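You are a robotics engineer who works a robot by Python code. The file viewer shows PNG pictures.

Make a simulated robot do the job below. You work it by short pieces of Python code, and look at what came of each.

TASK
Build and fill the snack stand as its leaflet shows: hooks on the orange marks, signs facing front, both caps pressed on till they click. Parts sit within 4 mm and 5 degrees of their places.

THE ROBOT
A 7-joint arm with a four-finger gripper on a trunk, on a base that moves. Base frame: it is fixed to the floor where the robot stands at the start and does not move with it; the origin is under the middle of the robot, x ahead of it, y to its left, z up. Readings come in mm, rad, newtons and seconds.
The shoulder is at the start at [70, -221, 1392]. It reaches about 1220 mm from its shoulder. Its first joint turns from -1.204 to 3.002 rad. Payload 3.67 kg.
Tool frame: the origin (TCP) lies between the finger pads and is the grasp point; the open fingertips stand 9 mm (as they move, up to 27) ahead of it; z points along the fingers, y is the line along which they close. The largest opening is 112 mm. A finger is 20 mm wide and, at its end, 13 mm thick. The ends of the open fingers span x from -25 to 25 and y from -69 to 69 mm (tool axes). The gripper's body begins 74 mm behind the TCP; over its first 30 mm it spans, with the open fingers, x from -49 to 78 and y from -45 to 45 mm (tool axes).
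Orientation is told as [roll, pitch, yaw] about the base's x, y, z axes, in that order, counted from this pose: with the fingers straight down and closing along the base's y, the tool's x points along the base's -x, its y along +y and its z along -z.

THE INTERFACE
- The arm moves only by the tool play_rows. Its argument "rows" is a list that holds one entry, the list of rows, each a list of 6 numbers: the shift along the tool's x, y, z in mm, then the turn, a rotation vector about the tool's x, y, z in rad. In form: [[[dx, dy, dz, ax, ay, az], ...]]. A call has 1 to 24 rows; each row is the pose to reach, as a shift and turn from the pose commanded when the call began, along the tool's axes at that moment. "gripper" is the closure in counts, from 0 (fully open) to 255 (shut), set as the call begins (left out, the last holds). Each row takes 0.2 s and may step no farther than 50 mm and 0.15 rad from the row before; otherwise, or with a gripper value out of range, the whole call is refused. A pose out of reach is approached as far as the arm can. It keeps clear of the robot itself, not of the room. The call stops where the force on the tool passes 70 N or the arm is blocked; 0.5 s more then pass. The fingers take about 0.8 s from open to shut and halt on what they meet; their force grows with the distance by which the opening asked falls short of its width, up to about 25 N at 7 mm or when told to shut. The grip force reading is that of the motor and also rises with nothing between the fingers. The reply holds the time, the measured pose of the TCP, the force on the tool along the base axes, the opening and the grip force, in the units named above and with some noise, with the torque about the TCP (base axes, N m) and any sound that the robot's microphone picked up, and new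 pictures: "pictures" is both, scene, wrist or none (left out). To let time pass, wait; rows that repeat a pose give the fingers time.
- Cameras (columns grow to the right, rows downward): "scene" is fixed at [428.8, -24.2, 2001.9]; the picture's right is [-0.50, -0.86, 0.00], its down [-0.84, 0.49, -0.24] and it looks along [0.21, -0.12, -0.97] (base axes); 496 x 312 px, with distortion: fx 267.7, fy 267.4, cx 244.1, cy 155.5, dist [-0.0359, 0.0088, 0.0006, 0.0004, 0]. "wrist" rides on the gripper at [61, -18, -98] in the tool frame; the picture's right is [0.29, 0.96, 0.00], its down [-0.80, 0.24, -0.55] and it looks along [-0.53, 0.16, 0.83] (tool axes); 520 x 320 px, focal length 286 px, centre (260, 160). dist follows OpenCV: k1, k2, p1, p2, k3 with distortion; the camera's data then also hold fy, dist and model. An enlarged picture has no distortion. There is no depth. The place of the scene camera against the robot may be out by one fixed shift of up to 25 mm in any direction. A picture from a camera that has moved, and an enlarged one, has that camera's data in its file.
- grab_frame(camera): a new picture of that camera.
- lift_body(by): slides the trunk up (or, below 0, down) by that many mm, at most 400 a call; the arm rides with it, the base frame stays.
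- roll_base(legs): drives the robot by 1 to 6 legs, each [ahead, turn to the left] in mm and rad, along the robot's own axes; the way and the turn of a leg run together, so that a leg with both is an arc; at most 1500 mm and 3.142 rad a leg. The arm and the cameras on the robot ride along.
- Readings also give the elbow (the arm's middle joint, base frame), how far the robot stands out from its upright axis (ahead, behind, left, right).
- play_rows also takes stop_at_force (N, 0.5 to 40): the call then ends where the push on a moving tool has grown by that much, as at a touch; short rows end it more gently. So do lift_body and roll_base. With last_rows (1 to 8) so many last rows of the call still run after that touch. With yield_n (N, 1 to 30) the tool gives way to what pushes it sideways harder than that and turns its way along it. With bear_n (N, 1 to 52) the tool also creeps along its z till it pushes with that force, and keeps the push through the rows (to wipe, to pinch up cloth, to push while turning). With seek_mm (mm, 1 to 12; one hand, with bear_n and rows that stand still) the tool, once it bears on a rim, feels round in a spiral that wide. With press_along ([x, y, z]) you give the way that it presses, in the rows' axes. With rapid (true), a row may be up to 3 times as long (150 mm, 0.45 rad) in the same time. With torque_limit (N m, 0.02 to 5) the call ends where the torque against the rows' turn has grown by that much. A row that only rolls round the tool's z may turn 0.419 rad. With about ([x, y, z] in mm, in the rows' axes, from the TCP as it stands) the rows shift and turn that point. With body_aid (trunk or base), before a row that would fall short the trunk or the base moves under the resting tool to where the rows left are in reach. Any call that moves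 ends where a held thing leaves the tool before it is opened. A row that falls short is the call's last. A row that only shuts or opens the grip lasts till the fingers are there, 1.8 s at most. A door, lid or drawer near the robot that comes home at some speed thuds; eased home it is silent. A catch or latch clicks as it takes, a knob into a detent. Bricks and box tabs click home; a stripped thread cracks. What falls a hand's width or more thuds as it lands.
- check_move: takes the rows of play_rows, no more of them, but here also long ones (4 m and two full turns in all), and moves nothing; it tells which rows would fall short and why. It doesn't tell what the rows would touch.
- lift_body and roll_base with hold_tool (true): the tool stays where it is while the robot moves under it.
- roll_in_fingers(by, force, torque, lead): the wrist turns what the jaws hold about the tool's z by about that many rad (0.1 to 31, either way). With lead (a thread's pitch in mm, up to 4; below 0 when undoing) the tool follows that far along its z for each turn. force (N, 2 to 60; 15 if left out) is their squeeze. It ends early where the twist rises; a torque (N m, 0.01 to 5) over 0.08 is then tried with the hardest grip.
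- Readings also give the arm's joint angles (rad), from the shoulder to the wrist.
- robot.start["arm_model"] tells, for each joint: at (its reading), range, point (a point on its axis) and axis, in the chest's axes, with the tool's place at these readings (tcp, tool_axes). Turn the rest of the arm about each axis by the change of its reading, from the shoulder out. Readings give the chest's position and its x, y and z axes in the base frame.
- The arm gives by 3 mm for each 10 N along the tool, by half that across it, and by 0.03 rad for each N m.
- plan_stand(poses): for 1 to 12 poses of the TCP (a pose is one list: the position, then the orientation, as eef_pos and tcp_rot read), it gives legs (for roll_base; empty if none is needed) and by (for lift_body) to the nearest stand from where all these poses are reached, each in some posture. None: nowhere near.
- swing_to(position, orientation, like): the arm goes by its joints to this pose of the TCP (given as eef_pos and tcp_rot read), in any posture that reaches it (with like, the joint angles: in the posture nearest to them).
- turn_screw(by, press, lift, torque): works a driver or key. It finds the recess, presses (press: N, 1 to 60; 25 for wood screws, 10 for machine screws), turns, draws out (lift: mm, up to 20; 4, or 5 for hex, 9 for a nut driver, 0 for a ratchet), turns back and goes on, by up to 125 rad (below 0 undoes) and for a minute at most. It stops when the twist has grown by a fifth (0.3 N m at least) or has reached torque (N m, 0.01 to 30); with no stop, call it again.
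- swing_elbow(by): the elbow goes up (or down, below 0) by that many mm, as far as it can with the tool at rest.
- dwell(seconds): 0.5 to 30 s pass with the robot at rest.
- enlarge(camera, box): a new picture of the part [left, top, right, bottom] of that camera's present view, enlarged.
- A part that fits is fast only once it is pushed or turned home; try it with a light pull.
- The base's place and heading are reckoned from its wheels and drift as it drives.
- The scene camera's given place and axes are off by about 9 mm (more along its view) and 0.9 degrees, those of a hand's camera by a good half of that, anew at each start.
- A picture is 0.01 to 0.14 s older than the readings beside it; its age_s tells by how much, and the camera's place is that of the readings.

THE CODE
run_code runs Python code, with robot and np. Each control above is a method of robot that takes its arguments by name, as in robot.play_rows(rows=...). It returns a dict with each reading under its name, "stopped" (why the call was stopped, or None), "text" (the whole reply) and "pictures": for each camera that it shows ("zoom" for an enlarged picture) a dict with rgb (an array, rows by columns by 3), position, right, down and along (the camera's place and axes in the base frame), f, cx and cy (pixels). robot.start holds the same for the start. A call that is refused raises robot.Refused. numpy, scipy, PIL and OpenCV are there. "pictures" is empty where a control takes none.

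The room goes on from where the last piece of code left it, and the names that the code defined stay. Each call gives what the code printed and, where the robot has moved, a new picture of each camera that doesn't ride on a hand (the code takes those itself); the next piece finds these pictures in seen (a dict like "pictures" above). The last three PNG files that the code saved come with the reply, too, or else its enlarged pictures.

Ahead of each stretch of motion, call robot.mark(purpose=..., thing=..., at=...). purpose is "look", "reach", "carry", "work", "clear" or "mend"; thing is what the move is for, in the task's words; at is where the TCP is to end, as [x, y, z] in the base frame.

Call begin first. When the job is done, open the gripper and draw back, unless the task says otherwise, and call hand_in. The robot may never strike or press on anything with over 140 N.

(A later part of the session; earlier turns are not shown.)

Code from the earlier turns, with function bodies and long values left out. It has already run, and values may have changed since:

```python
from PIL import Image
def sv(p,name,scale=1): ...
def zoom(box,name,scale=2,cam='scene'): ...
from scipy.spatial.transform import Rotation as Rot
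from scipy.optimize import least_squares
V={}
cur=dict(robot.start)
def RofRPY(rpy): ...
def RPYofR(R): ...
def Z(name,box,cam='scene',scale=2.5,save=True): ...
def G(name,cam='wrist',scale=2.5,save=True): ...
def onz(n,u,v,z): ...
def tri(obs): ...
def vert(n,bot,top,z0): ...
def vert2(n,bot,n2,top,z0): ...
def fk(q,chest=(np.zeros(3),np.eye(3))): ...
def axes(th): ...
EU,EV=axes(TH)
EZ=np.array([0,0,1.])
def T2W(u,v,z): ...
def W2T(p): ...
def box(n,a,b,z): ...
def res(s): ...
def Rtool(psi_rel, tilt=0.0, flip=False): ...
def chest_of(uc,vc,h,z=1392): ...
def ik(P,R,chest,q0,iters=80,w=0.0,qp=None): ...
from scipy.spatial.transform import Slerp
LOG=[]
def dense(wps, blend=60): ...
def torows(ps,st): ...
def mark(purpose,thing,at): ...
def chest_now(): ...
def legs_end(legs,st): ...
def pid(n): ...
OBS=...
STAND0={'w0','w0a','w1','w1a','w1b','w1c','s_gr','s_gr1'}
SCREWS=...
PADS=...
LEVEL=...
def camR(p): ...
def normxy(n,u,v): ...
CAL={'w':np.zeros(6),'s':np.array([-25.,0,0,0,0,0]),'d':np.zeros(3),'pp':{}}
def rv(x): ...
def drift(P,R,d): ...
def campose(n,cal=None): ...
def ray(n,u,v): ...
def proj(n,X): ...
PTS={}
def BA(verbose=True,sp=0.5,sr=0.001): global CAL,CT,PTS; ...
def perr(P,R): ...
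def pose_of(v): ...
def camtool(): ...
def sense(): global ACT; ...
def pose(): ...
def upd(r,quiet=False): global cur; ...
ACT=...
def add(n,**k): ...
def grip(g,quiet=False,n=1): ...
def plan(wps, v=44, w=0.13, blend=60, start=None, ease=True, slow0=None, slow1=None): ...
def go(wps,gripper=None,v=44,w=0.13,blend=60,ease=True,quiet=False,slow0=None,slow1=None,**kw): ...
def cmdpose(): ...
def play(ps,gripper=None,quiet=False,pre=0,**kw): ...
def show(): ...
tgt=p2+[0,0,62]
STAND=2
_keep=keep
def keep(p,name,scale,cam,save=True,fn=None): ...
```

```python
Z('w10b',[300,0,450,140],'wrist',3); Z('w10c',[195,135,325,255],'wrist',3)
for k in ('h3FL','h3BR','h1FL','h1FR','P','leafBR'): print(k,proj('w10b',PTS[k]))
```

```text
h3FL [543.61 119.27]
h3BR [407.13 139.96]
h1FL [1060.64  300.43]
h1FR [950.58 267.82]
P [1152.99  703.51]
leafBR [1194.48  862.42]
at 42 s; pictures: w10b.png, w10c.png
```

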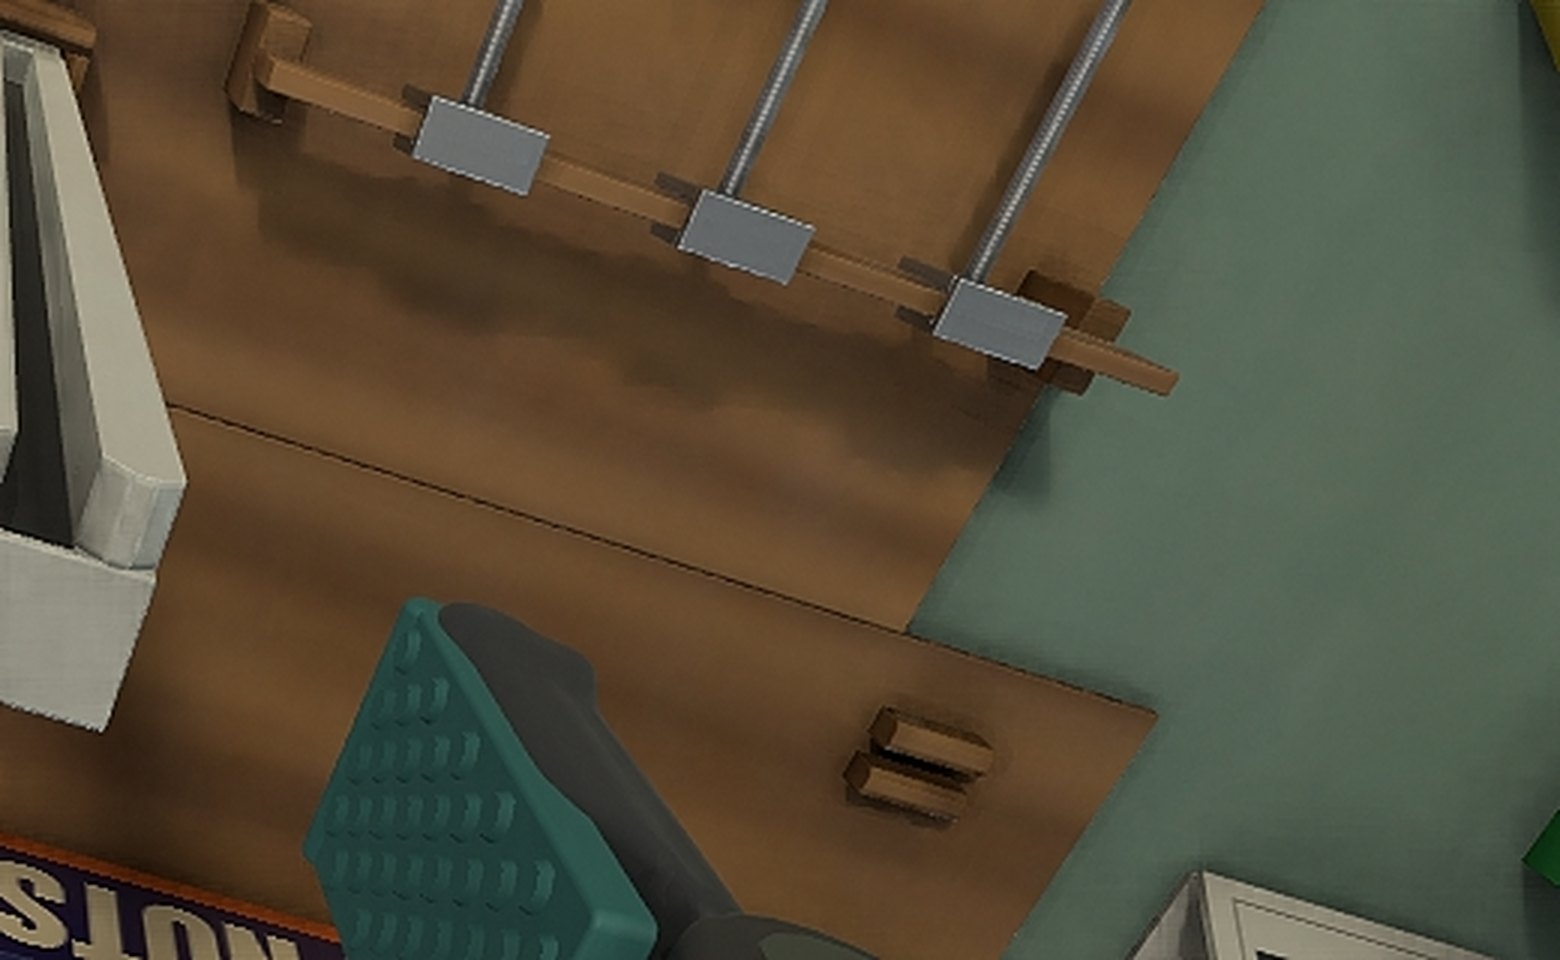

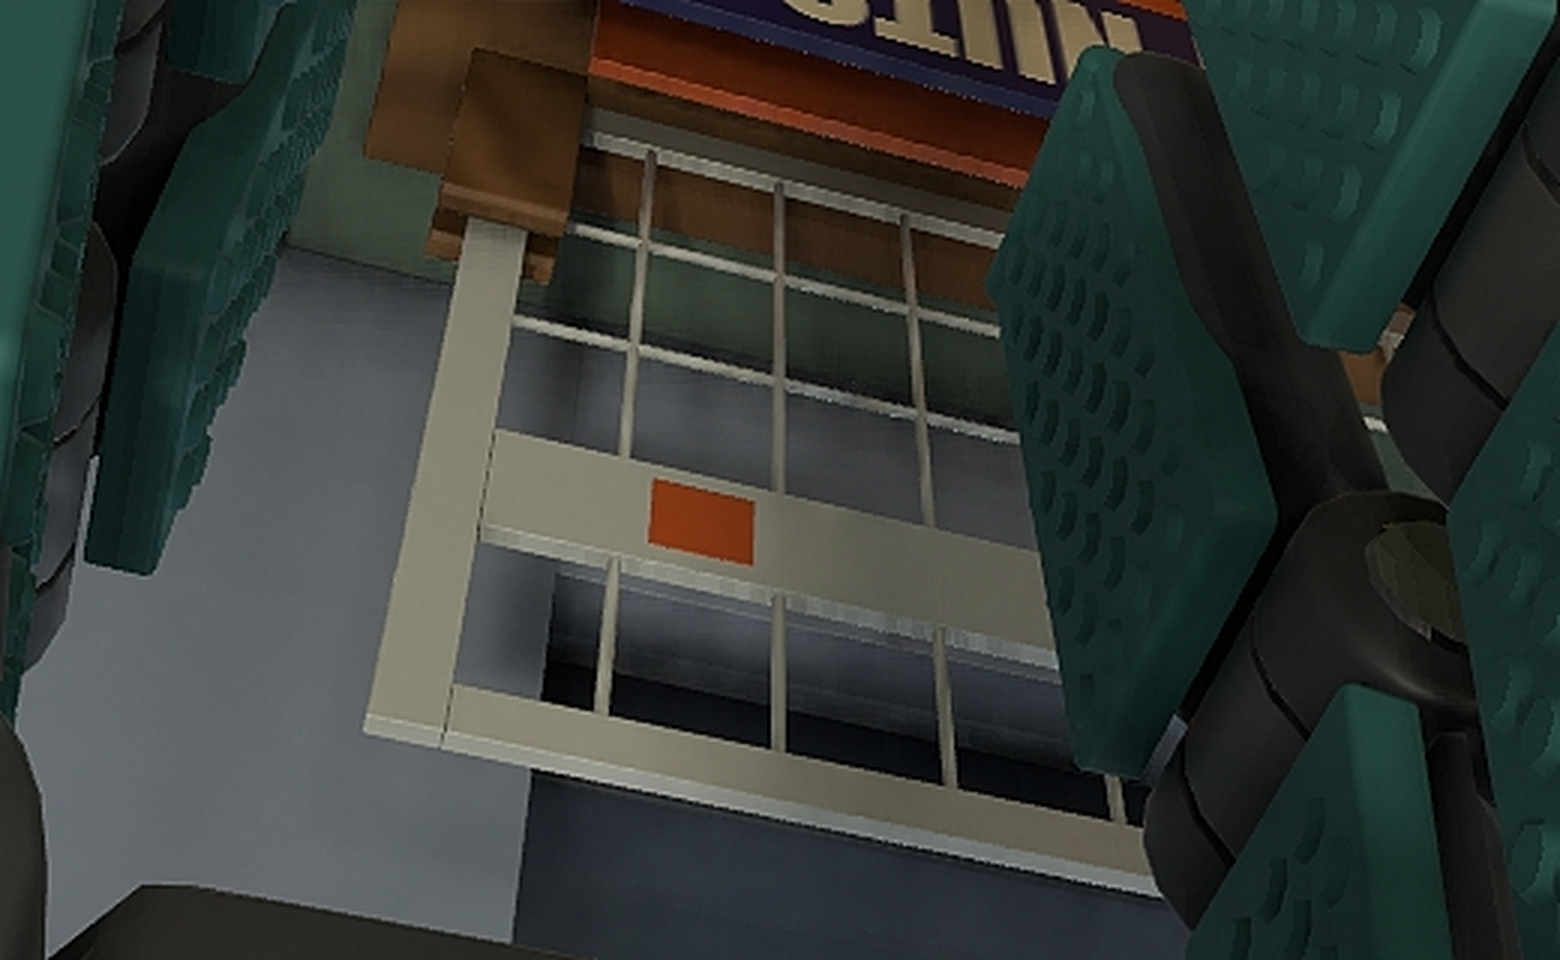

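```python
CAL['d']={0:CAL['d'],2:np.zeros(3)}
def drift(P,R,d):
    if d is None: return P,R
    Rz=rv([0,0,d[2]]); c=np.array([600,-300,0]); return Rz@(P-c)+c+[d[0],d[1],0],Rz@R
def campose(n,cal=None):
    cal=cal or CAL; p=V[n]
    if 'cR' not in p: p['cR']=camR(p); p['pid']=pid(n)
    if p.get('pid') is None: p['pid']=pid(n)
    R=p['cR']; P=np.array(p['position'],float)
    if p['cam']=='scene': return np.array([428.8,-24.2,2001.9])+cal['s'][:3],R@rv(cal['s'][3:])
    P=P+R@cal['w'][:3]; R=R@rv(cal['w'][3:])
    e=cal['pp'].get(p['pid'])
    if e is not None: P=P+e[:3]; R=rv(e[3:])@R
    return drift(P,R,cal['d'].get(p['stand']))
def BA(verbose=True,sp=0.7,sr=0.001):
    global CAL,PTS,CT
    names=[k for k in OBS if len({pid(o[0]) for o in OBS[k]})>1]; views=sorted({o[0] for k in names for o in OBS[k]}); pids=sorted({pid(n) for n in views if V[n]['cam']=='wrist'})
    sts=sorted(CAL['d']); ns=len(sts); npd=len(pids)
    X0=np.array([tri(OBS[k])[0] for k in names]); ct,cR=camtool()
    ob=[(i,o[0],normxy(*o),np.hypot(2.0/V[o[0]]['scale']/V[o[0]]['f'],0.0003)) for i,k in enumerate(names) for o in OBS[k]]
    oi=np.array([o[0] for o in ob]); ov=np.array([views.index(o[1]) for o in ob]); oxy=np.array([o[2] for o in ob]); osg=np.array([o[3] for o in ob])
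    x0=np.r_[CAL['w'],CAL['s'],[19,45,-133,19,45,-91],[0.2,0.2,56,8.7],np.concatenate([CAL['d'][k] for k in sts]),np.concatenate([CAL['pp'].get(p,np.zeros(6)) for p in pids]),X0.ravel()]
    a=22+3*ns; b=a+6*npd
    def unpack(x):
        return {'w':x[:6],'s':x[6:12],'d':{k:x[22+3*i:25+3*i] for i,k in enumerate(sts)},'pp':{p:x[a+6*i:a+6+6*i] for i,p in enumerate(pids)}},x[12:18],x[18:22],x[b:].reshape(-1,3)
    scr=[(n,[None if uv is None else normxy(n,*uv) for uv in px]) for n,px in SCREWS]; pads=[(xx,sy,normxy(n,*uv)) for n,(xx,sy),uv in PADS]
    lev=[[names.index(k) for k in g if k in names] for g in LEVEL]
    def f(x):
        cal,sc,pd,X=unpack(x); cp=[campose(n,cal) for n in views]; CP=np.array([c[0] for c in cp]); CR=np.array([c[1] for c in cp])
        c=np.einsum('ni,nij->nj',X[oi]-CP[ov],CR[ov]); out=[((c[:,:2]/c[:,2:]-oxy)/osg[:,None]).ravel()]
        for n,px in scr:
            Pc,Rc=campose(n,cal); P,R=drift(V[n]['tcp'],V[n]['R'],cal['d'].get(V[n]['stand']))
            for s,uv in zip([(-sc[0],sc[1],sc[2]),(sc[0],sc[1],sc[2]),(-sc[3],sc[4],sc[5]),(sc[3],sc[4],sc[5])],px):
                if uv is None: continue
                c=(P+R@s-Pc)@Rc; out.append((c[:2]/c[2]-uv)/0.0015)
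        Pt=ct+cR@cal['w'][:3]; Rt=cR@rv(cal['w'][3:])
        for xx,sy,uv in pads:
            X_=np.array([np.sign(xx)*(25-pd[0] if abs(xx)==25 else 5+pd[1]),sy*pd[2],pd[3]]); c=(X_-Pt)@Rt; out.append((c[:2]/c[2]-uv)/0.004)
        out.append((pd-[0.5,0.5,56,8.5])/[1,1,0.7,0.8])
        for g in lev:
            z=X[g,2]; out.append((z-z.mean())/0.4)
        out+= [cal['w']/[4,4,4,.008,.008,.008],cal['s']/[20,20,25,.015,.015,.015],(sc-[19,45,-133,19,45,-91])/[5,1,5,5,1,5]]
        for k in sts: out.append(cal['d'][k]/[10,10,.01])
        out.append((x[a:b].reshape(-1,6)/[sp,sp,sp,sr,sr,sr]).ravel())
        return np.concatenate(out)
    sc=np.ones(len(x0)); sc[[3,4,5,9,10,11]]=0.002
    for i in range(ns): sc[24+3*i]=0.002
    for i in range(npd): sc[a+3+6*i:a+6+6*i]=0.002
    s=least_squares(f,x0,loss='soft_l1',f_scale=1.5,x_scale=sc,max_nfev=12)
    CAL,scw,pd,X=unpack(s.x); PTS.update(zip(names,X)); CT=(ct+cR@CAL['w'][:3],cR@rv(CAL['w'][3:]))
    if verbose:
        print('rms %.2f'%np.sqrt(np.mean(s.fun**2)),'w',CAL['w'][:3],CAL['w'][3:]*1000,'s',CAL['s'][:3],CAL['s'][3:]*1000,'d',{k:(d*[1,1,1000]).round(1).tolist() for k,d in CAL['d'].items()},'CT',CT[0])
        e=np.linalg.norm(s.fun[:2*len(ob)].reshape(-1,2),axis=1); print('bad',[(names[ob[i][0]],ob[i][1],round(float(e[i]),1)) for i in np.where(e>2.5)[0]])
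    return s
def sense():
    global ACT,RAW
    RAW=pose_of(robot.grab_frame(camera='wrist')['pictures']['wrist']); ACT=drift(*RAW,CAL['d'].get(STAND)); return ACT
def keep(p,name,scale,cam,save=True,fn=None):
    v=dict(p); v['scale']=scale; v['cam']=cam; v['tcp'],v['R']=pose_of(p) if cam=='wrist' else RAW; v['stand']=STAND; V[name]=v
    if save: sv(p,(fn or name)+'.png',scale)
    return v
add('w10a',p2BR=(525,389),p2BL=(902,498),p2FL=(983,262),p2FR=(596,155),hdrTR=(340,731),strTR=(474,878))
add('w10b',h3FL=(549,135),h3FR=(433,96),h3BL=(528,196),h3BR=(413,156),h1FL=(1066,313),h1FR=(957,279),P=(1158,715),leafBR=(1199,871),h2FL=(815,228),h2FR=(701,190))
add('w1a',h2FL=(919,833),h2FR=(843,801)); add('w0a',h2FL=(938,787),h2FR=(872,759))
add('w10c',m3TL=(753,566),m3BL=(754,501),gridTR=(366,716),m3TR=(649,542))
add('s_grid',gridTR=(1089,41),m3TR=(914,199)); add('s_sign',strTR=(1011,88))
import time; t0=time.time(); s=BA(); print(time.time()-t0)
sense()
for k in ('p2BR','p2BL','p2FL','gridTR','hdrTR','hdrTL','strTR','m3TL','m3TR','baseBR','sLbFR','sockRbFR'): print(k,W2T(PTS[k]))
print(W2T(ACT[0]))
```

```text
rms 1.18 w [ 0.94  5.55 -2.97] [ 0.84 -2.18  5.4 ] s [-16.55 -13.3  -13.7 ] [-4.57  3.19  4.6 ] d {0: [-0.1, -2.9, 0.9], 2: [-1.0, -0.8, -0.3]} CT [  60.04  -17.2  -103.05]
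bad [('h2FR', 'w10b', 2.7), ('gridTR', 'w10c', 2.7)]
3.428556203842163
p2BR [1053.94  310.43 1163.21]
p2BL [1034.01  310.32 1163.22]
p2FL [1034.21  297.58 1163.19]
gridTR [1042.44  555.17 1027.52]
hdrTR [1054.75  484.67  872.72]
hdrTL [732.74 487.95 871.06]
strTR [1024.01  522.59  841.51]
m3TL [973.35 557.06 963.79]
m3TR [994.71 554.49 967.42]
baseBR [504.15 307.77 811.03]
sLbFR [170.05 254.35 811.7 ]
sockRbFR [500.08 253.   811.16]
[1042.24  314.6  1206.51]
at 42 s; pictures: none, as the robot has not moved
```

```python
idx=np.argsort(-np.abs(s.fun))[:10]; print(len(s.fun),[(int(i),round(float(s.fun[i]),1)) for i in idx], s.nfev, s.status)
nob=sum(len(OBS[k]) for k in OBS if len({pid(o[0]) for o in OBS[k]})>1); print(2*nob)
print({k:(v*[1,1,1,1e3,1e3,1e3]).round(1).tolist() for k,v in CAL['pp'].items()})
for g in LEVEL: print([round(float(PTS[k][2]),1) for k in g])
```

```text
579 [(505, 14.1), (499, 11.3), (506, -8.6), (495, 7.2), (497, -7.1), (463, 5.0), (471, 4.2), (500, -3.8), (491, -3.3), (494, -3.1)] 12 0
418
{(np.float64(362.2), np.float64(-622.9), np.float64(1361.2)): [-0.2, 0.4, 0.1, 0.8, -0.8, -0.1], (np.float64(381.7), np.float64(-643.7), np.float64(1161.8)): [-0.3, -0.2, -1.0, -0.4, 0.8, 0.1], (np.float64(514.8), np.float64(-626.2), np.float64(1241.4)): [0.6, 0.9, 0.5, -0.0, 0.5, 0.4], (np.float64(515.9), np.float64(-630.6), np.float64(1240.1)): [0.1, 0.5, 0.5, -0.2, 0.3, 0.2], (np.float64(519.8), np.float64(-625.9), np.float64(1306.5)): [-0.2, -1.4, -0.1, -0.9, -0.6, 0.0], (np.float64(639.2), np.float64(-653.6), np.float64(1304.4)): [-0.8, -0.6, -0.5, 0.2, -0.4, 0.9], (np.float64(711.4), np.float64(-346.0), np.float64(1361.0)): [0.5, 0.2, -0.2, 0.1, -0.2, -0.7], (np.float64(878.7), np.float64(150.6), np.float64(1335.1)): [-0.2, -0.4, 0.5, -0.3, 0.6, -0.0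]}
[801.1, 801.7, 801.6]
[802.2, 799.2, 799.1, 800.1, 799.7, 800.0, 799.9, 799.4, 801.9]
[811.0, 810.8, 810.7, 811.2, 809.8, 811.7, 811.0]
[1163.2, 1163.4, 1163.0, 1163.4, 1163.2, 1163.2, 1163.2, 1163.0]
[871.1, 872.7]
[898.4, 897.6, 897.3, 899.0, 898.1, 897.3, 901.5, 898.5, 895.7, 899.6, 903.1, 897.1]
[813.6, 813.4, 813.8, 814.2, 819.9, 810.8]
at 42 s; pictures: none, as the robot has not moved
```

```python
import inspect,types
_tri=tri
_ls=least_squares
def least_squares(f,x0,**k):
    if k.get('max_nfev')==12: k['max_nfev']=40; k['loss']='huber'; k['f_scale']=3.0
    return _ls(f,x0,**k)
t0=time.time(); s=BA(); print(time.time()-t0,s.nfev); sense()
for g in LEVEL: print([round(float(PTS[k][2]),1) for k in g])
for k in ('p2BR','p2BL','p2FL','gridTR','hdrTR','hdrTL','strTR','m3TL','m3TR','baseBR','sLbFR','sockRbFR'): print(k,W2T(PTS[k]))
# commanded pose is tracked from here on
CMD=ACT
def play(ps,gripper=None,quiet=False,pre=0,**kw):
    global CMD
    st=CMD; ps=[st]*pre+list(ps); n=int(np.ceil(len(ps)/24)); sz=int(np.ceil(len(ps)/n))
    for i in range(0,len(ps),sz):
        part=ps[i:i+sz]; a=dict(kw)
        if gripper is not None: a['gripper']=int(gripper)
        r=robot.play_rows(rows=[torows(part,st)],**a); last=i+sz>=len(ps) or r['stopped']
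        if not last: upd(r,True); st=part[-1]; CMD=st; continue
        off=CMD[0]-ACT[0]; upd(r,True); sense()
        if r['stopped'] or 'bear_n' in kw or 'yield_n' in kw:
            Pn=cmdpose()[0]
            if r['stopped']:
                k=int(np.argmin([np.linalg.norm(p[0]-Pn) for p in part])); Rn=part[k][1]
            else: Rn=part[-1][1]
            if 'yield_n' in kw: Rn=ACT[1]
            CMD=(Pn,Rn)
        else: CMD=part[-1]
        if not quiet: show(); print('   err',*perr(*CMD),'lean',cur['chest axes'][2][:2])
        break
    return r
def go(wps,gripper=None,v=44,w=0.13,blend=60,ease=True,quiet=False,slow0=None,slow1=None,**kw):
    return play(plan(wps,v,w,blend,start=CMD,ease=ease,slow0=slow0,slow1=slow1),gripper,quiet,**kw)
def grip(g,quiet=False): return play([CMD],gripper=g,quiet=quiet)
c=(PTS['p2BR']+PTS['p2BL'])/2-EV*10; tgt=c.copy(); tgt[2]=1143.5
mark('reach','second post',tgt)
go([(tgt+[0,0,45],Rtool(0.2)),(tgt,Rtool(0.2))],v=22,blend=10)
print(W2T(tgt)); Z('w11a',[200,120,330,215],'wrist',2)
for k in ('p2BR','p2BL','p2FL','p2FR'): print(k,proj('w11a',PTS[k]))
```

```text
rms 0.45 w [ 0.95  5.67 -2.99] [ 1.65 -2.62  6.46] s [-16.55 -13.14 -13.63] [-4.64  3.45  5.18] d {0: [-0.3, -2.8, 0.8], 2: [-2.5, -1.6, -0.8]} CT [  59.95  -17.16 -103.13]
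bad []
7.249507665634155 14
[801.3, 801.4, 801.3]
[800.7, 800.3, 800.4, 800.4, 800.4, 800.4, 800.4, 800.4, 800.4]
[810.9, 810.9, 810.8, 810.9, 810.9, 811.0, 810.9]
[1163.2, 1163.4, 1163.0, 1163.5, 1163.2, 1163.2, 1163.3, 1163.1]
[871.6, 871.9]
[898.0, 897.8, 897.9, 898.0, 897.9, 897.9, 898.0, 898.0, 897.9, 898.0, 898.0, 897.9]
[813.8, 813.8, 813.8, 813.9, 813.8, 813.8]
p2BR [1054.44  309.69 1163.23]
p2BL [1034.48  309.68 1163.16]
p2FL [1034.67  296.85 1163.28]
gridTR [1044.25  558.28 1023.06]
hdrTR [1055.51  484.43  871.86]
hdrTL [733.08 487.3  871.59]
strTR [1025.71  524.59  836.31]
m3TL [974.07 557.65 962.22]
m3TR [996.1  556.89 963.18]
baseBR [504.04 307.95 810.91]
sLbFR [170.13 254.38 810.99]
sockRbFR [500.01 253.02 810.93]
t 44.7 T [1043.2  299.3 1145.1] F [-1.1  0.1 -0.2] Tq [0.04 0.02 0.  ] w 45.3 gf 0.0 | q [ 2.4   0.48 -0.66  1.59  0.23 -0.72 -0.92] elb [ 777.   88. 1704.] chz 1393.3 stop None []
   err [-1.3 -0.4  1.6] [ 0.1  5.2 -0.5] lean [0.0001, -0.0008]
[1044.46  299.68 1143.5 ]
p2BR [234.16 459.75]
p2BL [569.33 533.16]
p2FL [638.26 363.72]
p2FR [287.48 286.35]
at 45 s; pictures: scene, w11a.png
```

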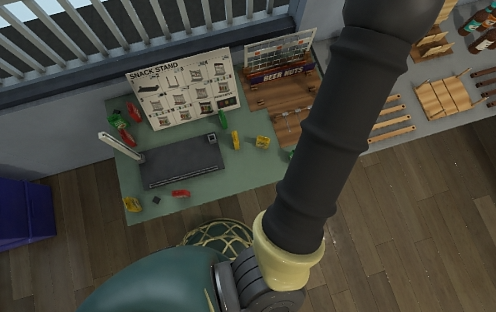

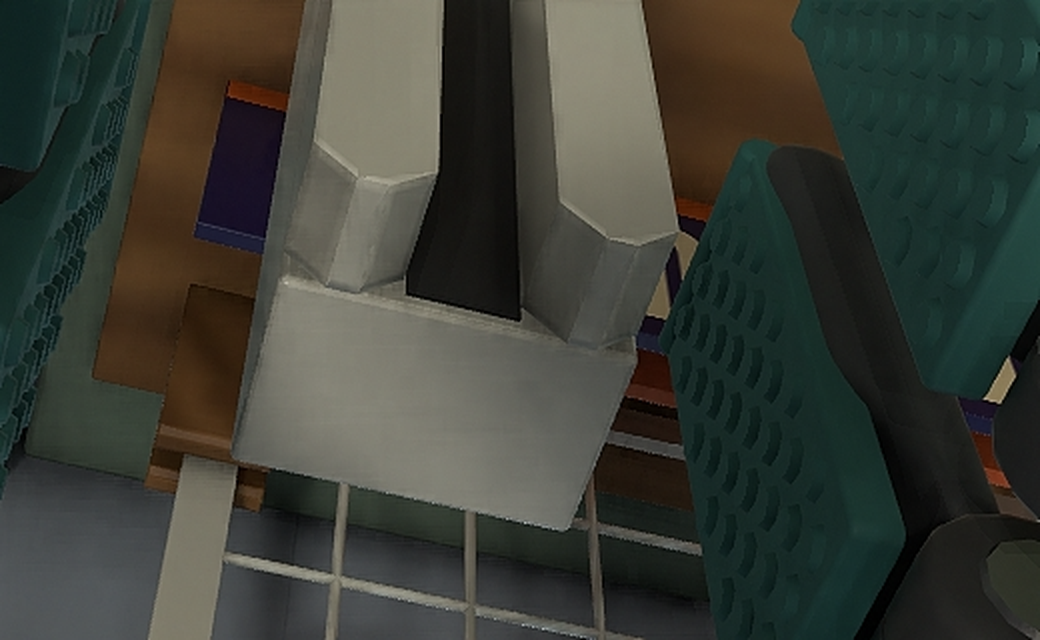

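```python
grip(255)
P,R=CMD
sockL=T2W(154.8,269.7,856); sockR=T2W(484.65,268.4,856)
tgt=sockR.copy(); tgt[2]=1154+45+32
ps=plan([(P+[0,0,155],R,70),(T2W(700,280,1298),Rtool(-55),150),(T2W(495,269,1292),Rtool(-88),40),(tgt,Rtool(-90.3))],v=46,slow0=(45,22),start=CMD)
print(len(ps),robot.check_move(rows=[torows(ps[-24:],CMD)])['text'])
mark('carry','second post',tgt)
play(ps)
Z('w12a',[220,0,310,55],'wrist',3); G('w12',scale=2)
```

```text
t 45.5 T [1043.5  298.9 1145.1] F [ 0.5 -0.3 -0.3] Tq [-0.   -0.02  0.01] w 20.1 gf 24.8 | q [ 2.4   0.48 -0.66  1.59  0.23 -0.72 -0.92] elb [ 776.   87. 1705.] chz 1393.3 stop None ['mean force: [-0.22, -0.4, 0.34]']
   err [-1.  -0.8  1.6] [-0.3  6.1 -0.3] lean [0.0001, -0.0008]
21 every row is in reach
t 51.5 T [ 484.7  264.2 1234.3] F [ 0.2  0.4 -1.7] Tq [0.   0.03 0.03] w 20.1 gf 24.6 | q [ 2.72 -0.23 -0.08  2.2   0.45 -0.57  1.26] elb [ 404.  -10. 1841.] chz 1393.1 stop None []
   err [ 0.  -4.2  3.3] [-0.5 -3.6  0.4] lean [0.0002, -0.0004]
at 52 s; pictures: scene, w12a.png, w12.png
```

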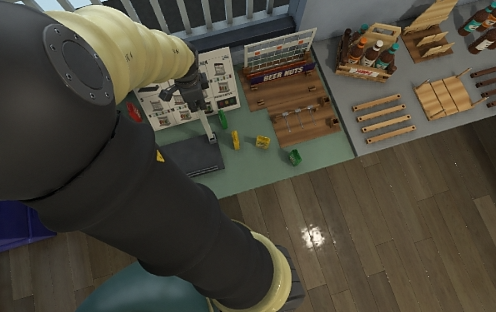

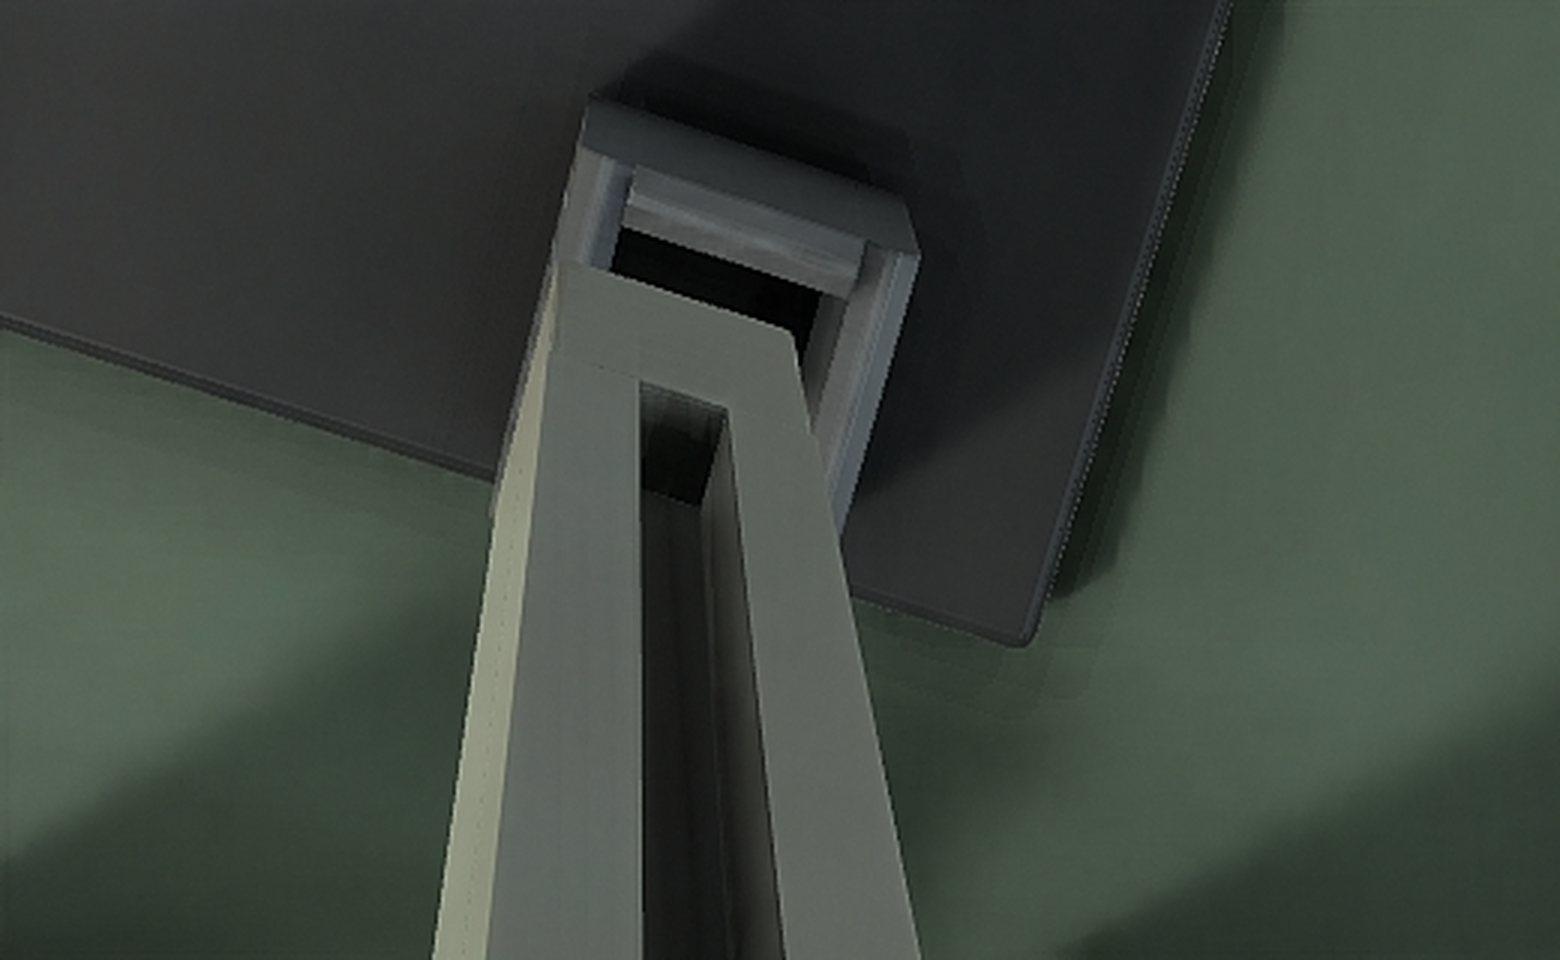

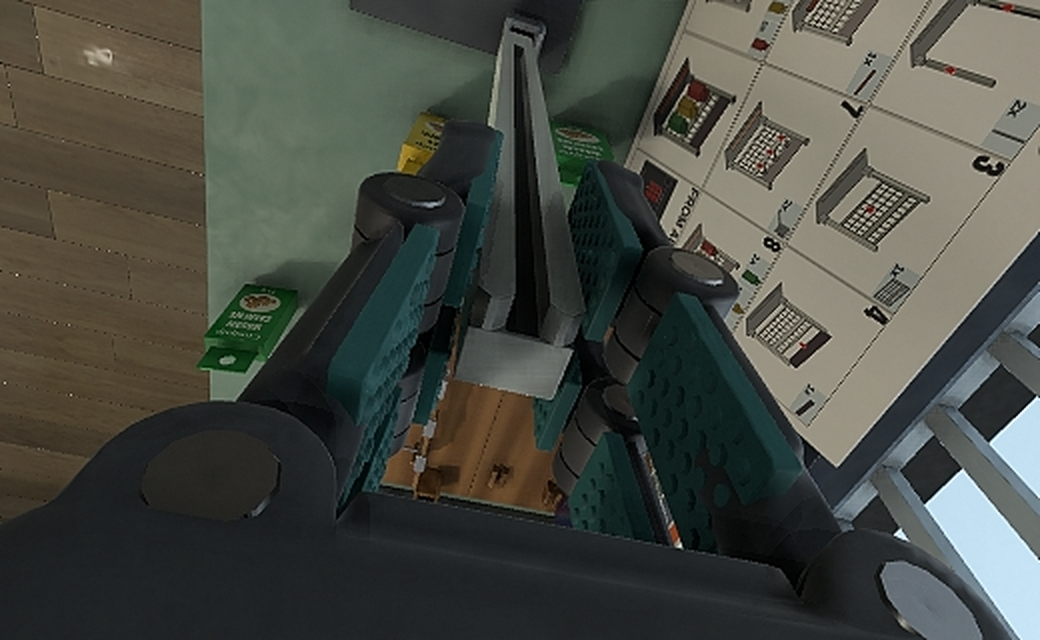

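```python
zf=ACT[0][2]-341.9
f1=W2T(onz('w12a',563,260,zf));f2=W2T(onz('w12a',793,329,zf)); s1=W2T(onz('w12a',590,97,810.9)); s2=W2T(onz('w12a',906,201,810.9))
print(f1,f2,s1,s2,W2T(onz('w12a',1028,643,810.9)))
fc=(f1+f2)/2+[9.65,0,0]; sc=(s1+s2)/2+[15.35,0,0]; print(fc,sc,sc-fc)
Z('s12',[190,110,240,155])
```

```text
[477.85 252.15 892.41] [477.52 271.43 892.41] [473.7  251.84 810.9 ] [473.78 282.98 810.9 ] [507.81 306.39 810.9 ]
[487.34 261.79 892.41] [489.09 267.41 810.9 ] [  1.75   5.62 -81.51]
at 52 s; pictures: s12.png
```

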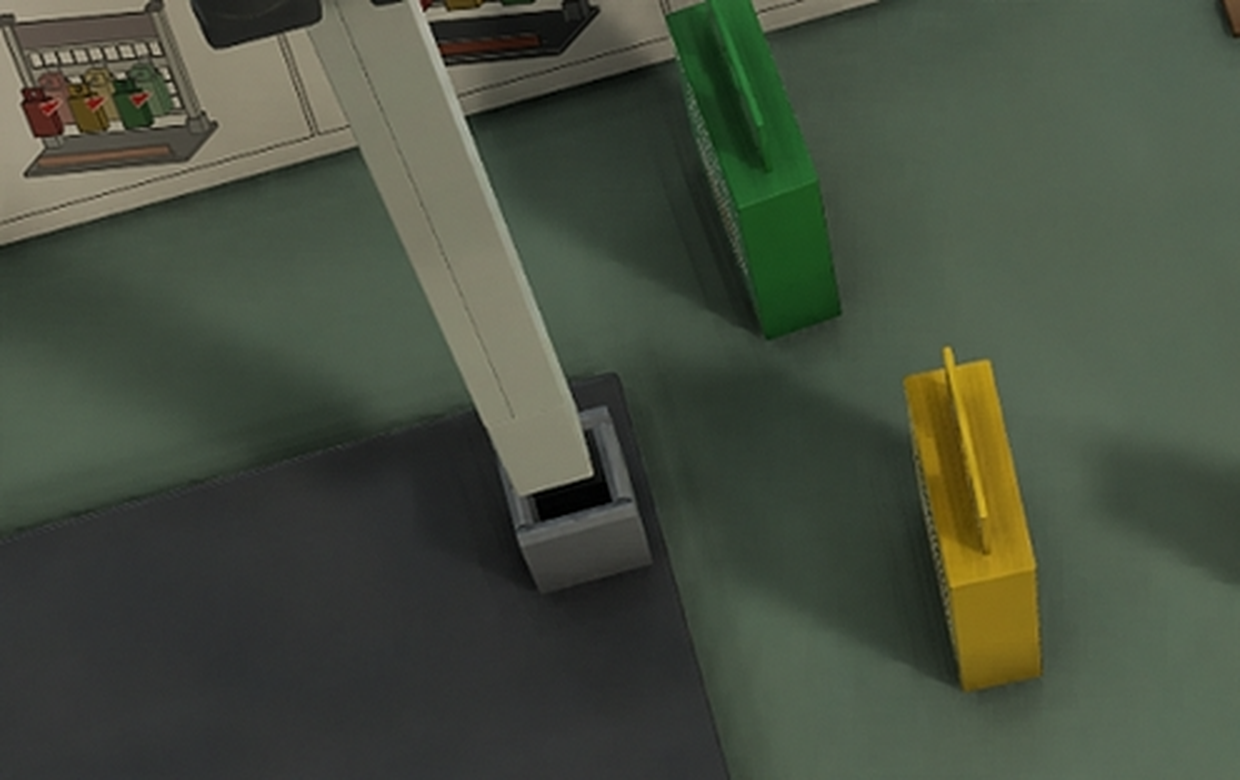

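```python
add('w12a',foot2FL=(563,260),sRbFL=(590,97),baseBR=(1028,643)); add('s12',foot2FL=(519,495),sRbFL=(541,592),sockRbFR=(652,563),baseBR=(617,374))
LEVEL[2].append('sRbFL')
s=BA(); sense()
for k in ('foot2FL','sRbFL','sockRbFR','sLbFR','baseBR','baseBL','A','p2BR'): print(k,W2T(PTS[k]))
zf=ACT[0][2]-341.9; zb=PTS['sRbFL'][2]
f1=W2T(onz('w12a',563,260,zf));f2=W2T(onz('w12a',793,329,zf)); s1=W2T(onz('w12a',590,97,zb)); s2=W2T(onz('w12a',906,201,zb))
fc=(f1+f2)/2+[9.65,0,0]; sc=(s1+s2)/2+[15.35,0,0]; print(fc,sc,sc-fc,W2T(ACT[0]))
```

```text
rms 0.45 w [ 0.87  5.85 -3.65] [ 2.9  -1.94  7.48] s [-15.09 -13.67 -13.62] [-5.92  4.18  5.65] d {0: [-0.1, -2.5, 0.8], 2: [-2.0, -1.0, -1.1]} CT [  60.14  -17.3  -103.78]
bad []
foot2FL [475.16 252.88 895.7 ]
sRbFL [470.99 252.73 812.86]
sockRbFR [500.88 252.31 812.83]
sLbFR [171.48 253.86 812.86]
baseBR [505.09 307.   812.81]
baseBL [136.97 308.5  812.75]
A [1074.42  148.51  802.75]
p2BR [1054.44  309.25 1163.76]
[485.05 262.57 892.41] [486.44 268.2  812.86] [  1.4    5.63 -79.55] [ 484.02  264.53 1234.31]
at 52 s; pictures: none, as the robot has not moved
```

```python
def rel(du=0,dv=0,dz=0,R=None): return (CMD[0]+EU*du+EV*dv+EZ*dz,CMD[1] if R is None else R)
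mark('carry','second post',T2W(486,268,1154))
go([rel(1.4,5.0,-26)],v=15)
Z('w13a',[220,0,310,55],'wrist',2)
print(proj('w13a',[T2W(471,252.7,812.8)]))
```

```text
t 52.7 T [ 486.2  271.1 1208.7] F [-0.2 -0.6 -1.8] Tq [ 0.01  0.03 -0.01] w 20.1 gf 24.4 | q [ 2.66 -0.22 -0.07  2.19  0.46 -0.53  1.25] elb [ 409.   11. 1829.] chz 1393.1 stop None []
   err [ 0.2 -2.3  3.7] [-0.5 -3.2  1.6] lean [0.0004, -0.0004]
[350.92  44.93]
at 53 s; pictures: scene, w13a.png
```

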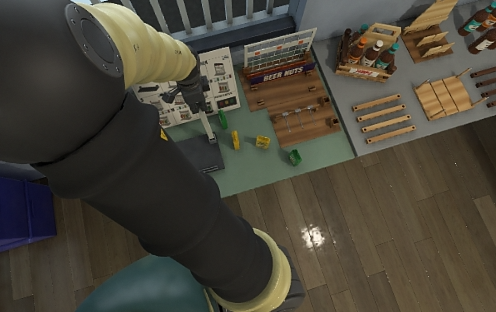

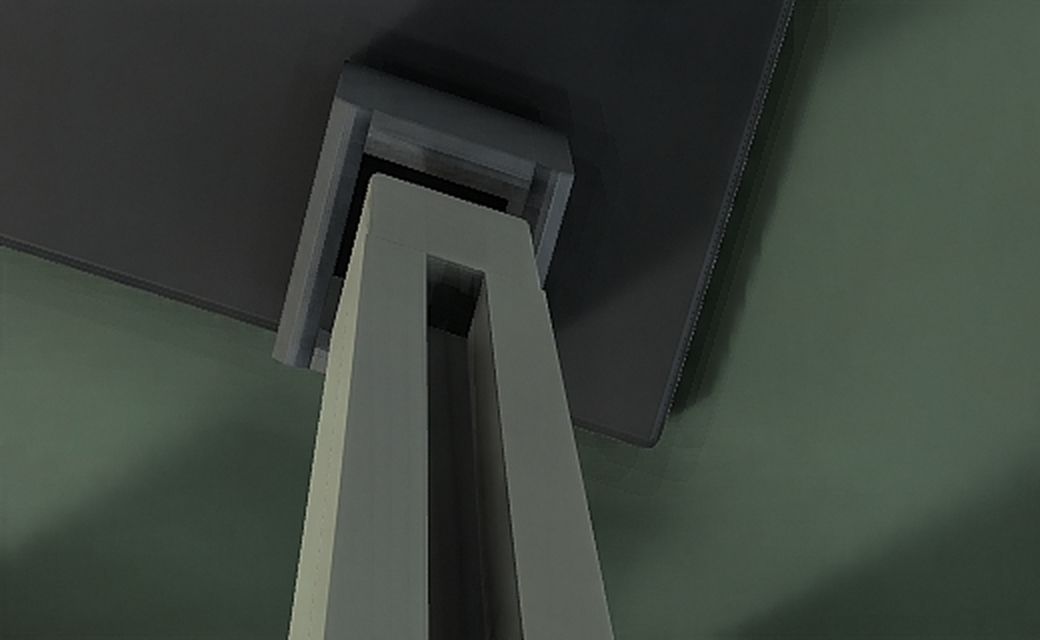

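```python
zf=ACT[0][2]-341.9
f1=W2T(onz('w13a',372,172,zf));f2=W2T(onz('w13a',527,220,zf)); s1=W2T(onz('w13a',346,62,zb)); s2=W2T(onz('w13a',569,138,zb))
fc=(f1+f2)/2+[9.65,0,0]; sc=(s1+s2)/2+[15.35,0,0]; d=sc-fc; print(d)
d=np.clip(d,-2,2)
r=go([rel(d[0],d[1],-6),rel(d[0],d[1],-64)],v=12,blend=2,ease=False,stop_at_force=12)
Z('w14a',[220,0,310,55],'wrist',2)
```

```text
[  0.61  -0.37 -53.92]
t 55.9 T [ 487.7  270.7 1155.1] F [ 0.3  0.2 -2.8] Tq [0.04 0.01 0.01] w 20.1 gf 25.1 | q [ 2.56 -0.19 -0.06  2.19  0.48 -0.42  1.23] elb [ 420.   53. 1800.] chz 1392.9 stop stopped in row 6: the force on the tool changed by as much as was asked; the commanded pose now lies on the row's line, as far along as the tool got []
   err [0. 0. 0.] [-1.2 -4.1  2.6] lean [-0.0001, -0.0001]
at 56 s; pictures: scene, w14a.png
```

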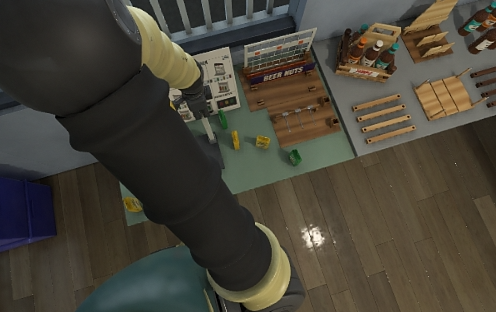

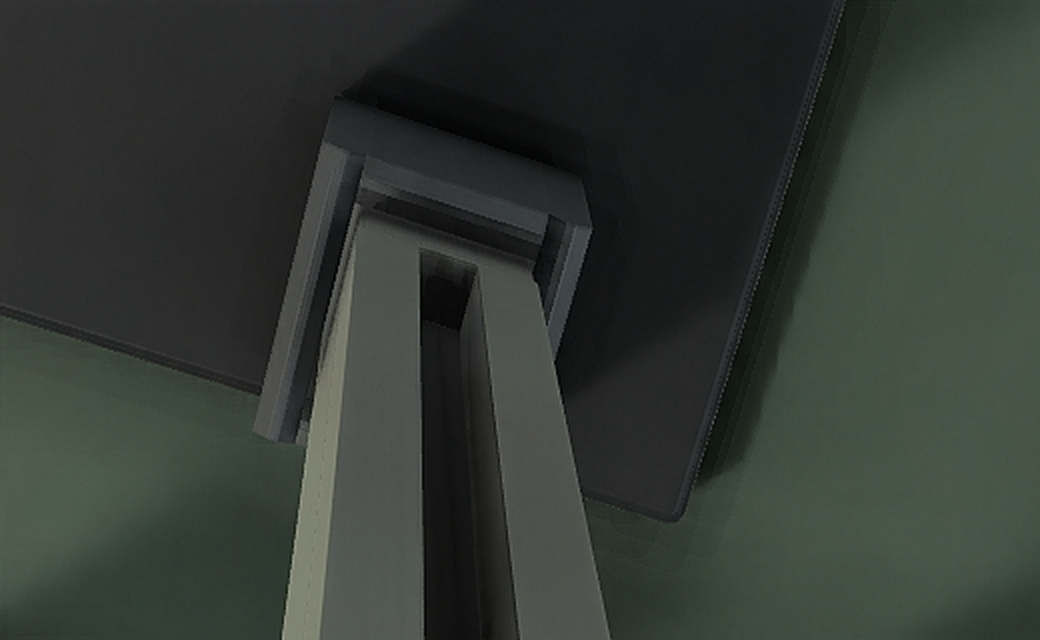

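```python
CMD=(T2W(486.6,273.0,1155.1),CMD[1])
def crop(n,box,name,k=3,gam=1.0):
    v=V[n]; im=Image.fromarray(v['rgb'].astype(np.uint8)).crop(box)
    if gam!=1: im=Image.fromarray((255*(np.asarray(im)/255.)**gam).astype(np.uint8))
    im.resize((im.width*k,im.height*k),Image.LANCZOS).save(name+'.png')
    w=dict(v); w['scale']=k; w['cx']=v['cx']-box[0]; w['cy']=v['cy']-box[1]; V[name]=w
crop('w7',(0,0,120,320),'cA',3,0.6); crop('w12',(380,100,520,320),'cB',4,0.6); crop('w2',(80,130,300,280),'cC',5,0.6)
print('table back',W2T(onz('s_b1',286,69,802)),W2T(onz('s_b1',520,3,802)))
print('grid TL',W2T(onz('s_grid',157,283,1023.5)),'TR',W2T(onz('s_grid',1089,41,1023.5)))
for z in (950,1000,1050,1100): print(z,W2T(onz('s_grid',815,12,z)),W2T(onz('s_grid',808,88,z)))
```

```text
table back [ 31.89 617.72 802.  ] [120.77 619.71 802.  ]
grid TL [ 721.5   556.35 1023.5 ] TR [1044.45  557.43 1023.5 ]
950 [994.48 647.74 950.  ] [981.72 618.52 950.  ]
1000 [ 971.57  610.96 1000.  ] [ 959.43  583.15 1000.  ]
1050 [ 948.66  574.17 1050.  ] [ 937.13  547.77 1050.  ]
1100 [ 925.75  537.39 1100.  ] [ 914.83  512.39 1100.  ]
at 56 s; pictures: cA.png, cB.png, cC.png
```

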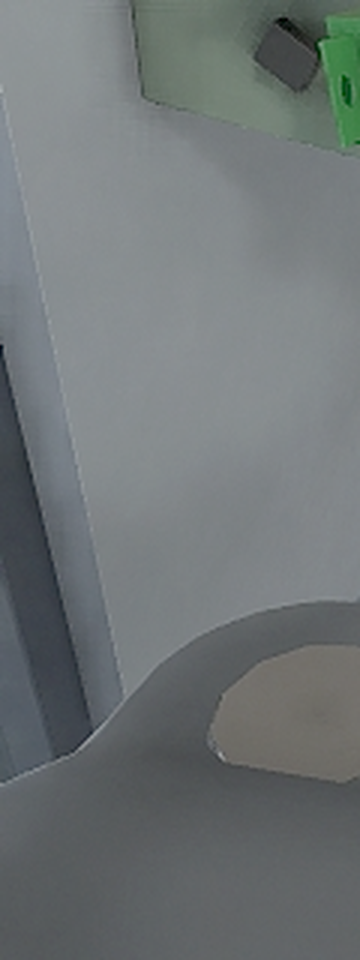

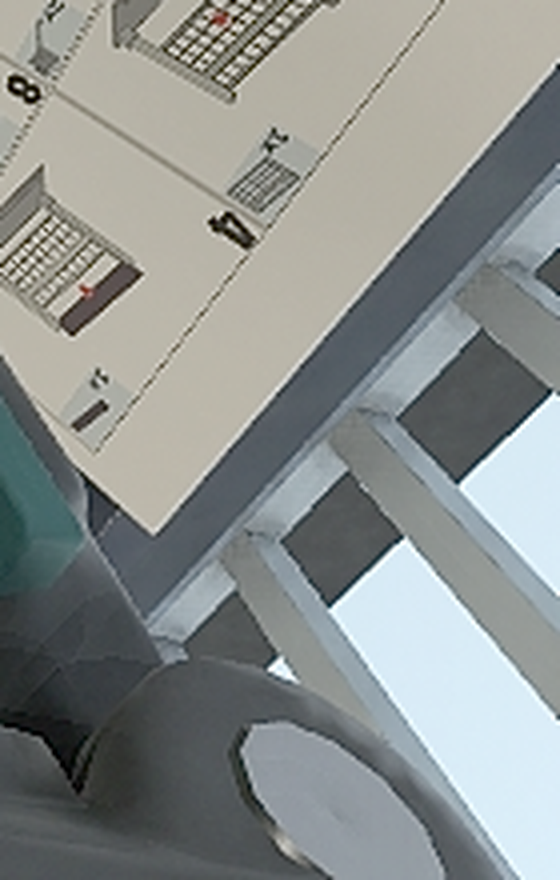

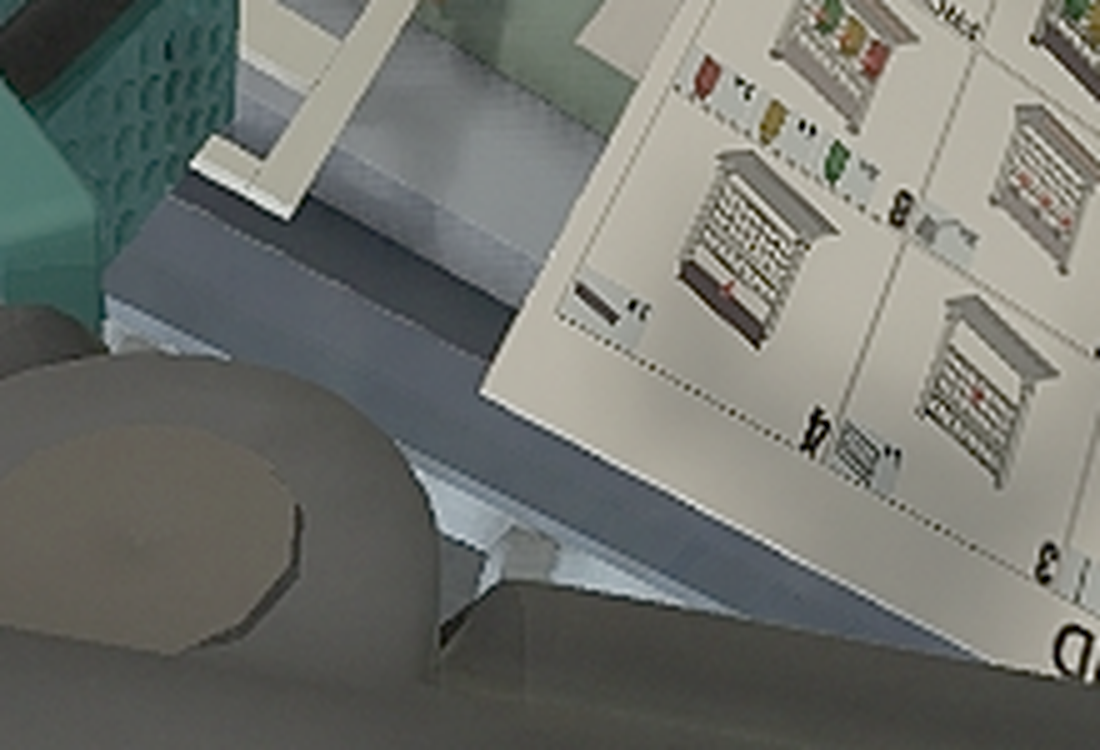

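```python
def along_u(a,b):
    # two rays that hit one line running along u: solve (v,z)
    (o1,d1),(o2,d2)=ray(*a),ray(*b); A=np.array([[d1@EV,-d2@EV],[d1[2],-d2[2]]]); t=np.linalg.solve(A,[(o2-o1)@EV,(o2-o1)[2]]); return W2T(o1+t[0]*d1),W2T(o2+t[1]*d2)
print('wall top',along_u(('cA',62,392),('s9',200,53)))
print('frame',along_u(('cC',330,277),('s_grid',400,119)))
print('grid TL',tri([('cC',288,218),('s_grid',157,274)]),W2T(tri([('cC',288,218),('s_grid',157,274)])[0]))
def simpath(ps,q0=None,ch=None):
    ch=ch or chest_now(); q=np.array(q0 if q0 is not None else cur['joint angles'],float); out=[]
    for P,R in ps:
        q,n=ik(P,R,ch,q,iters=12); out.append((q.copy(),fk(q,ch)[2],n))
    return out
P,R=CMD
tgt=T2W(883,559.5,1085)
ps=plan([(P+[0,0,85],R,40),(T2W(820,520,1200),Rtool(-90),80),(tgt,Rtool(-90))],start=CMD)
o=simpath(ps); print(len(ps),o[-1][0],W2T(o[-1][1][3]),W2T(o[-1][1][5]),o[-1][2])
print(robot.check_move(rows=[torows(ps+[(T2W(883,559.5,1020),Rtool(-90))],CMD)])['text'])
```

```text
wall top (array([-122.74,  627.79,  891.98]), array([-70.66, 627.79, 891.98]))
frame (array([690.41, 669.29, 919.89]), array([847.83, 669.29, 919.89]))
grid TL (array([1018.42, -400.95, 1024.  ]), [0.0, 0.0]) [ 722.34  559.21 1024.  ]
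17 [ 2.02  0.31 -0.37  1.12  0.26 -0.9   1.02] [ 681.29  215.09 1575.59] [ 883.05  559.53 1306.5 ] 1.865920743487179e-06
every row is in reach
at 56 s; pictures: scene
```

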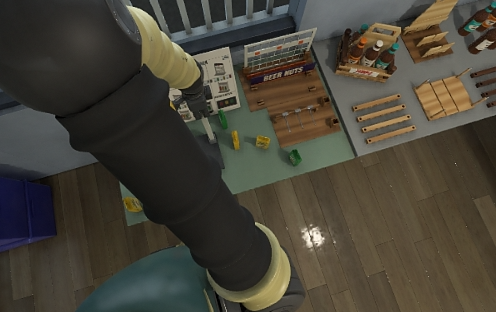

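```python
def nearest_on(ps,P):
    best=None
    for a,b in zip(ps[:-1],ps[1:]):
        d=b[0]-a[0]; L=d@d; t=0 if L<1e-9 else np.clip((P-a[0])@d/L,0,1); X=a[0]+t*d; e=np.linalg.norm(X-P)
        if best is None or e<best[0]-1e-9: best=(e,X,Slerp([0,1],Rot.from_matrix([a[1],b[1]]))(t).as_matrix())
    return best[1],best[2]
def play(ps,gripper=None,quiet=False,pre=0,**kw):
    global CMD
    st=CMD; ps=[st]*pre+list(ps); n=int(np.ceil(len(ps)/24)); sz=int(np.ceil(len(ps)/n))
    for i in range(0,len(ps),sz):
        part=ps[i:i+sz]; a=dict(kw)
        if gripper is not None: a['gripper']=int(gripper)
        r=robot.play_rows(rows=[torows(part,st)],**a); last=i+sz>=len(ps) or r['stopped']
        if not last: upd(r,True); st=part[-1]; CMD=st; continue
        upd(r,True); sense()
        if 'yield_n' in kw: CMD=cmdpose()
        elif r['stopped']: CMD=nearest_on([st]+part,cmdpose()[0])
        elif 'bear_n' in kw:
            P,R=part[-1]; ax=R@np.array(kw.get('press_along',[0,0,1.])); ax/=np.linalg.norm(ax); CMD=(P+ax*((cmdpose()[0]-P)@ax),R)
        else: CMD=part[-1]
        if not quiet: show(); print('   err',*perr(*CMD),'lean',cur['chest axes'][2][:2])
        break
    return r
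P,R=CMD
tgt=T2W(883.2,558.5,1085)
mark('reach','grid',tgt)
go([(P+[0,0,90],R,40),(T2W(820,520,1190),Rtool(-90),90),(tgt,Rtool(-90))],gripper=160,pre=1,v=42,slow0=(20,25),slow1=(10,18))
G('w15',scale=3); Z('s15',[130,95,235,165])
```

```text
t 60.6 T [ 884.8  554.  1084.2] F [-0.4 -1.   0.3] Tq [-0.01 -0.01  0.01] w 41.6 gf 0.0 | q [ 2.02  0.3  -0.37  1.13  0.27 -0.9   1.01] elb [ 679.  217. 1580.] chz 1393.7 stop None []
   err [ 1.6 -4.5 -0.8] [-1.2 -0.3 -0.2] lean [0.0001, -0.0008]
at 61 s; pictures: scene, w15.png, s15.png
```

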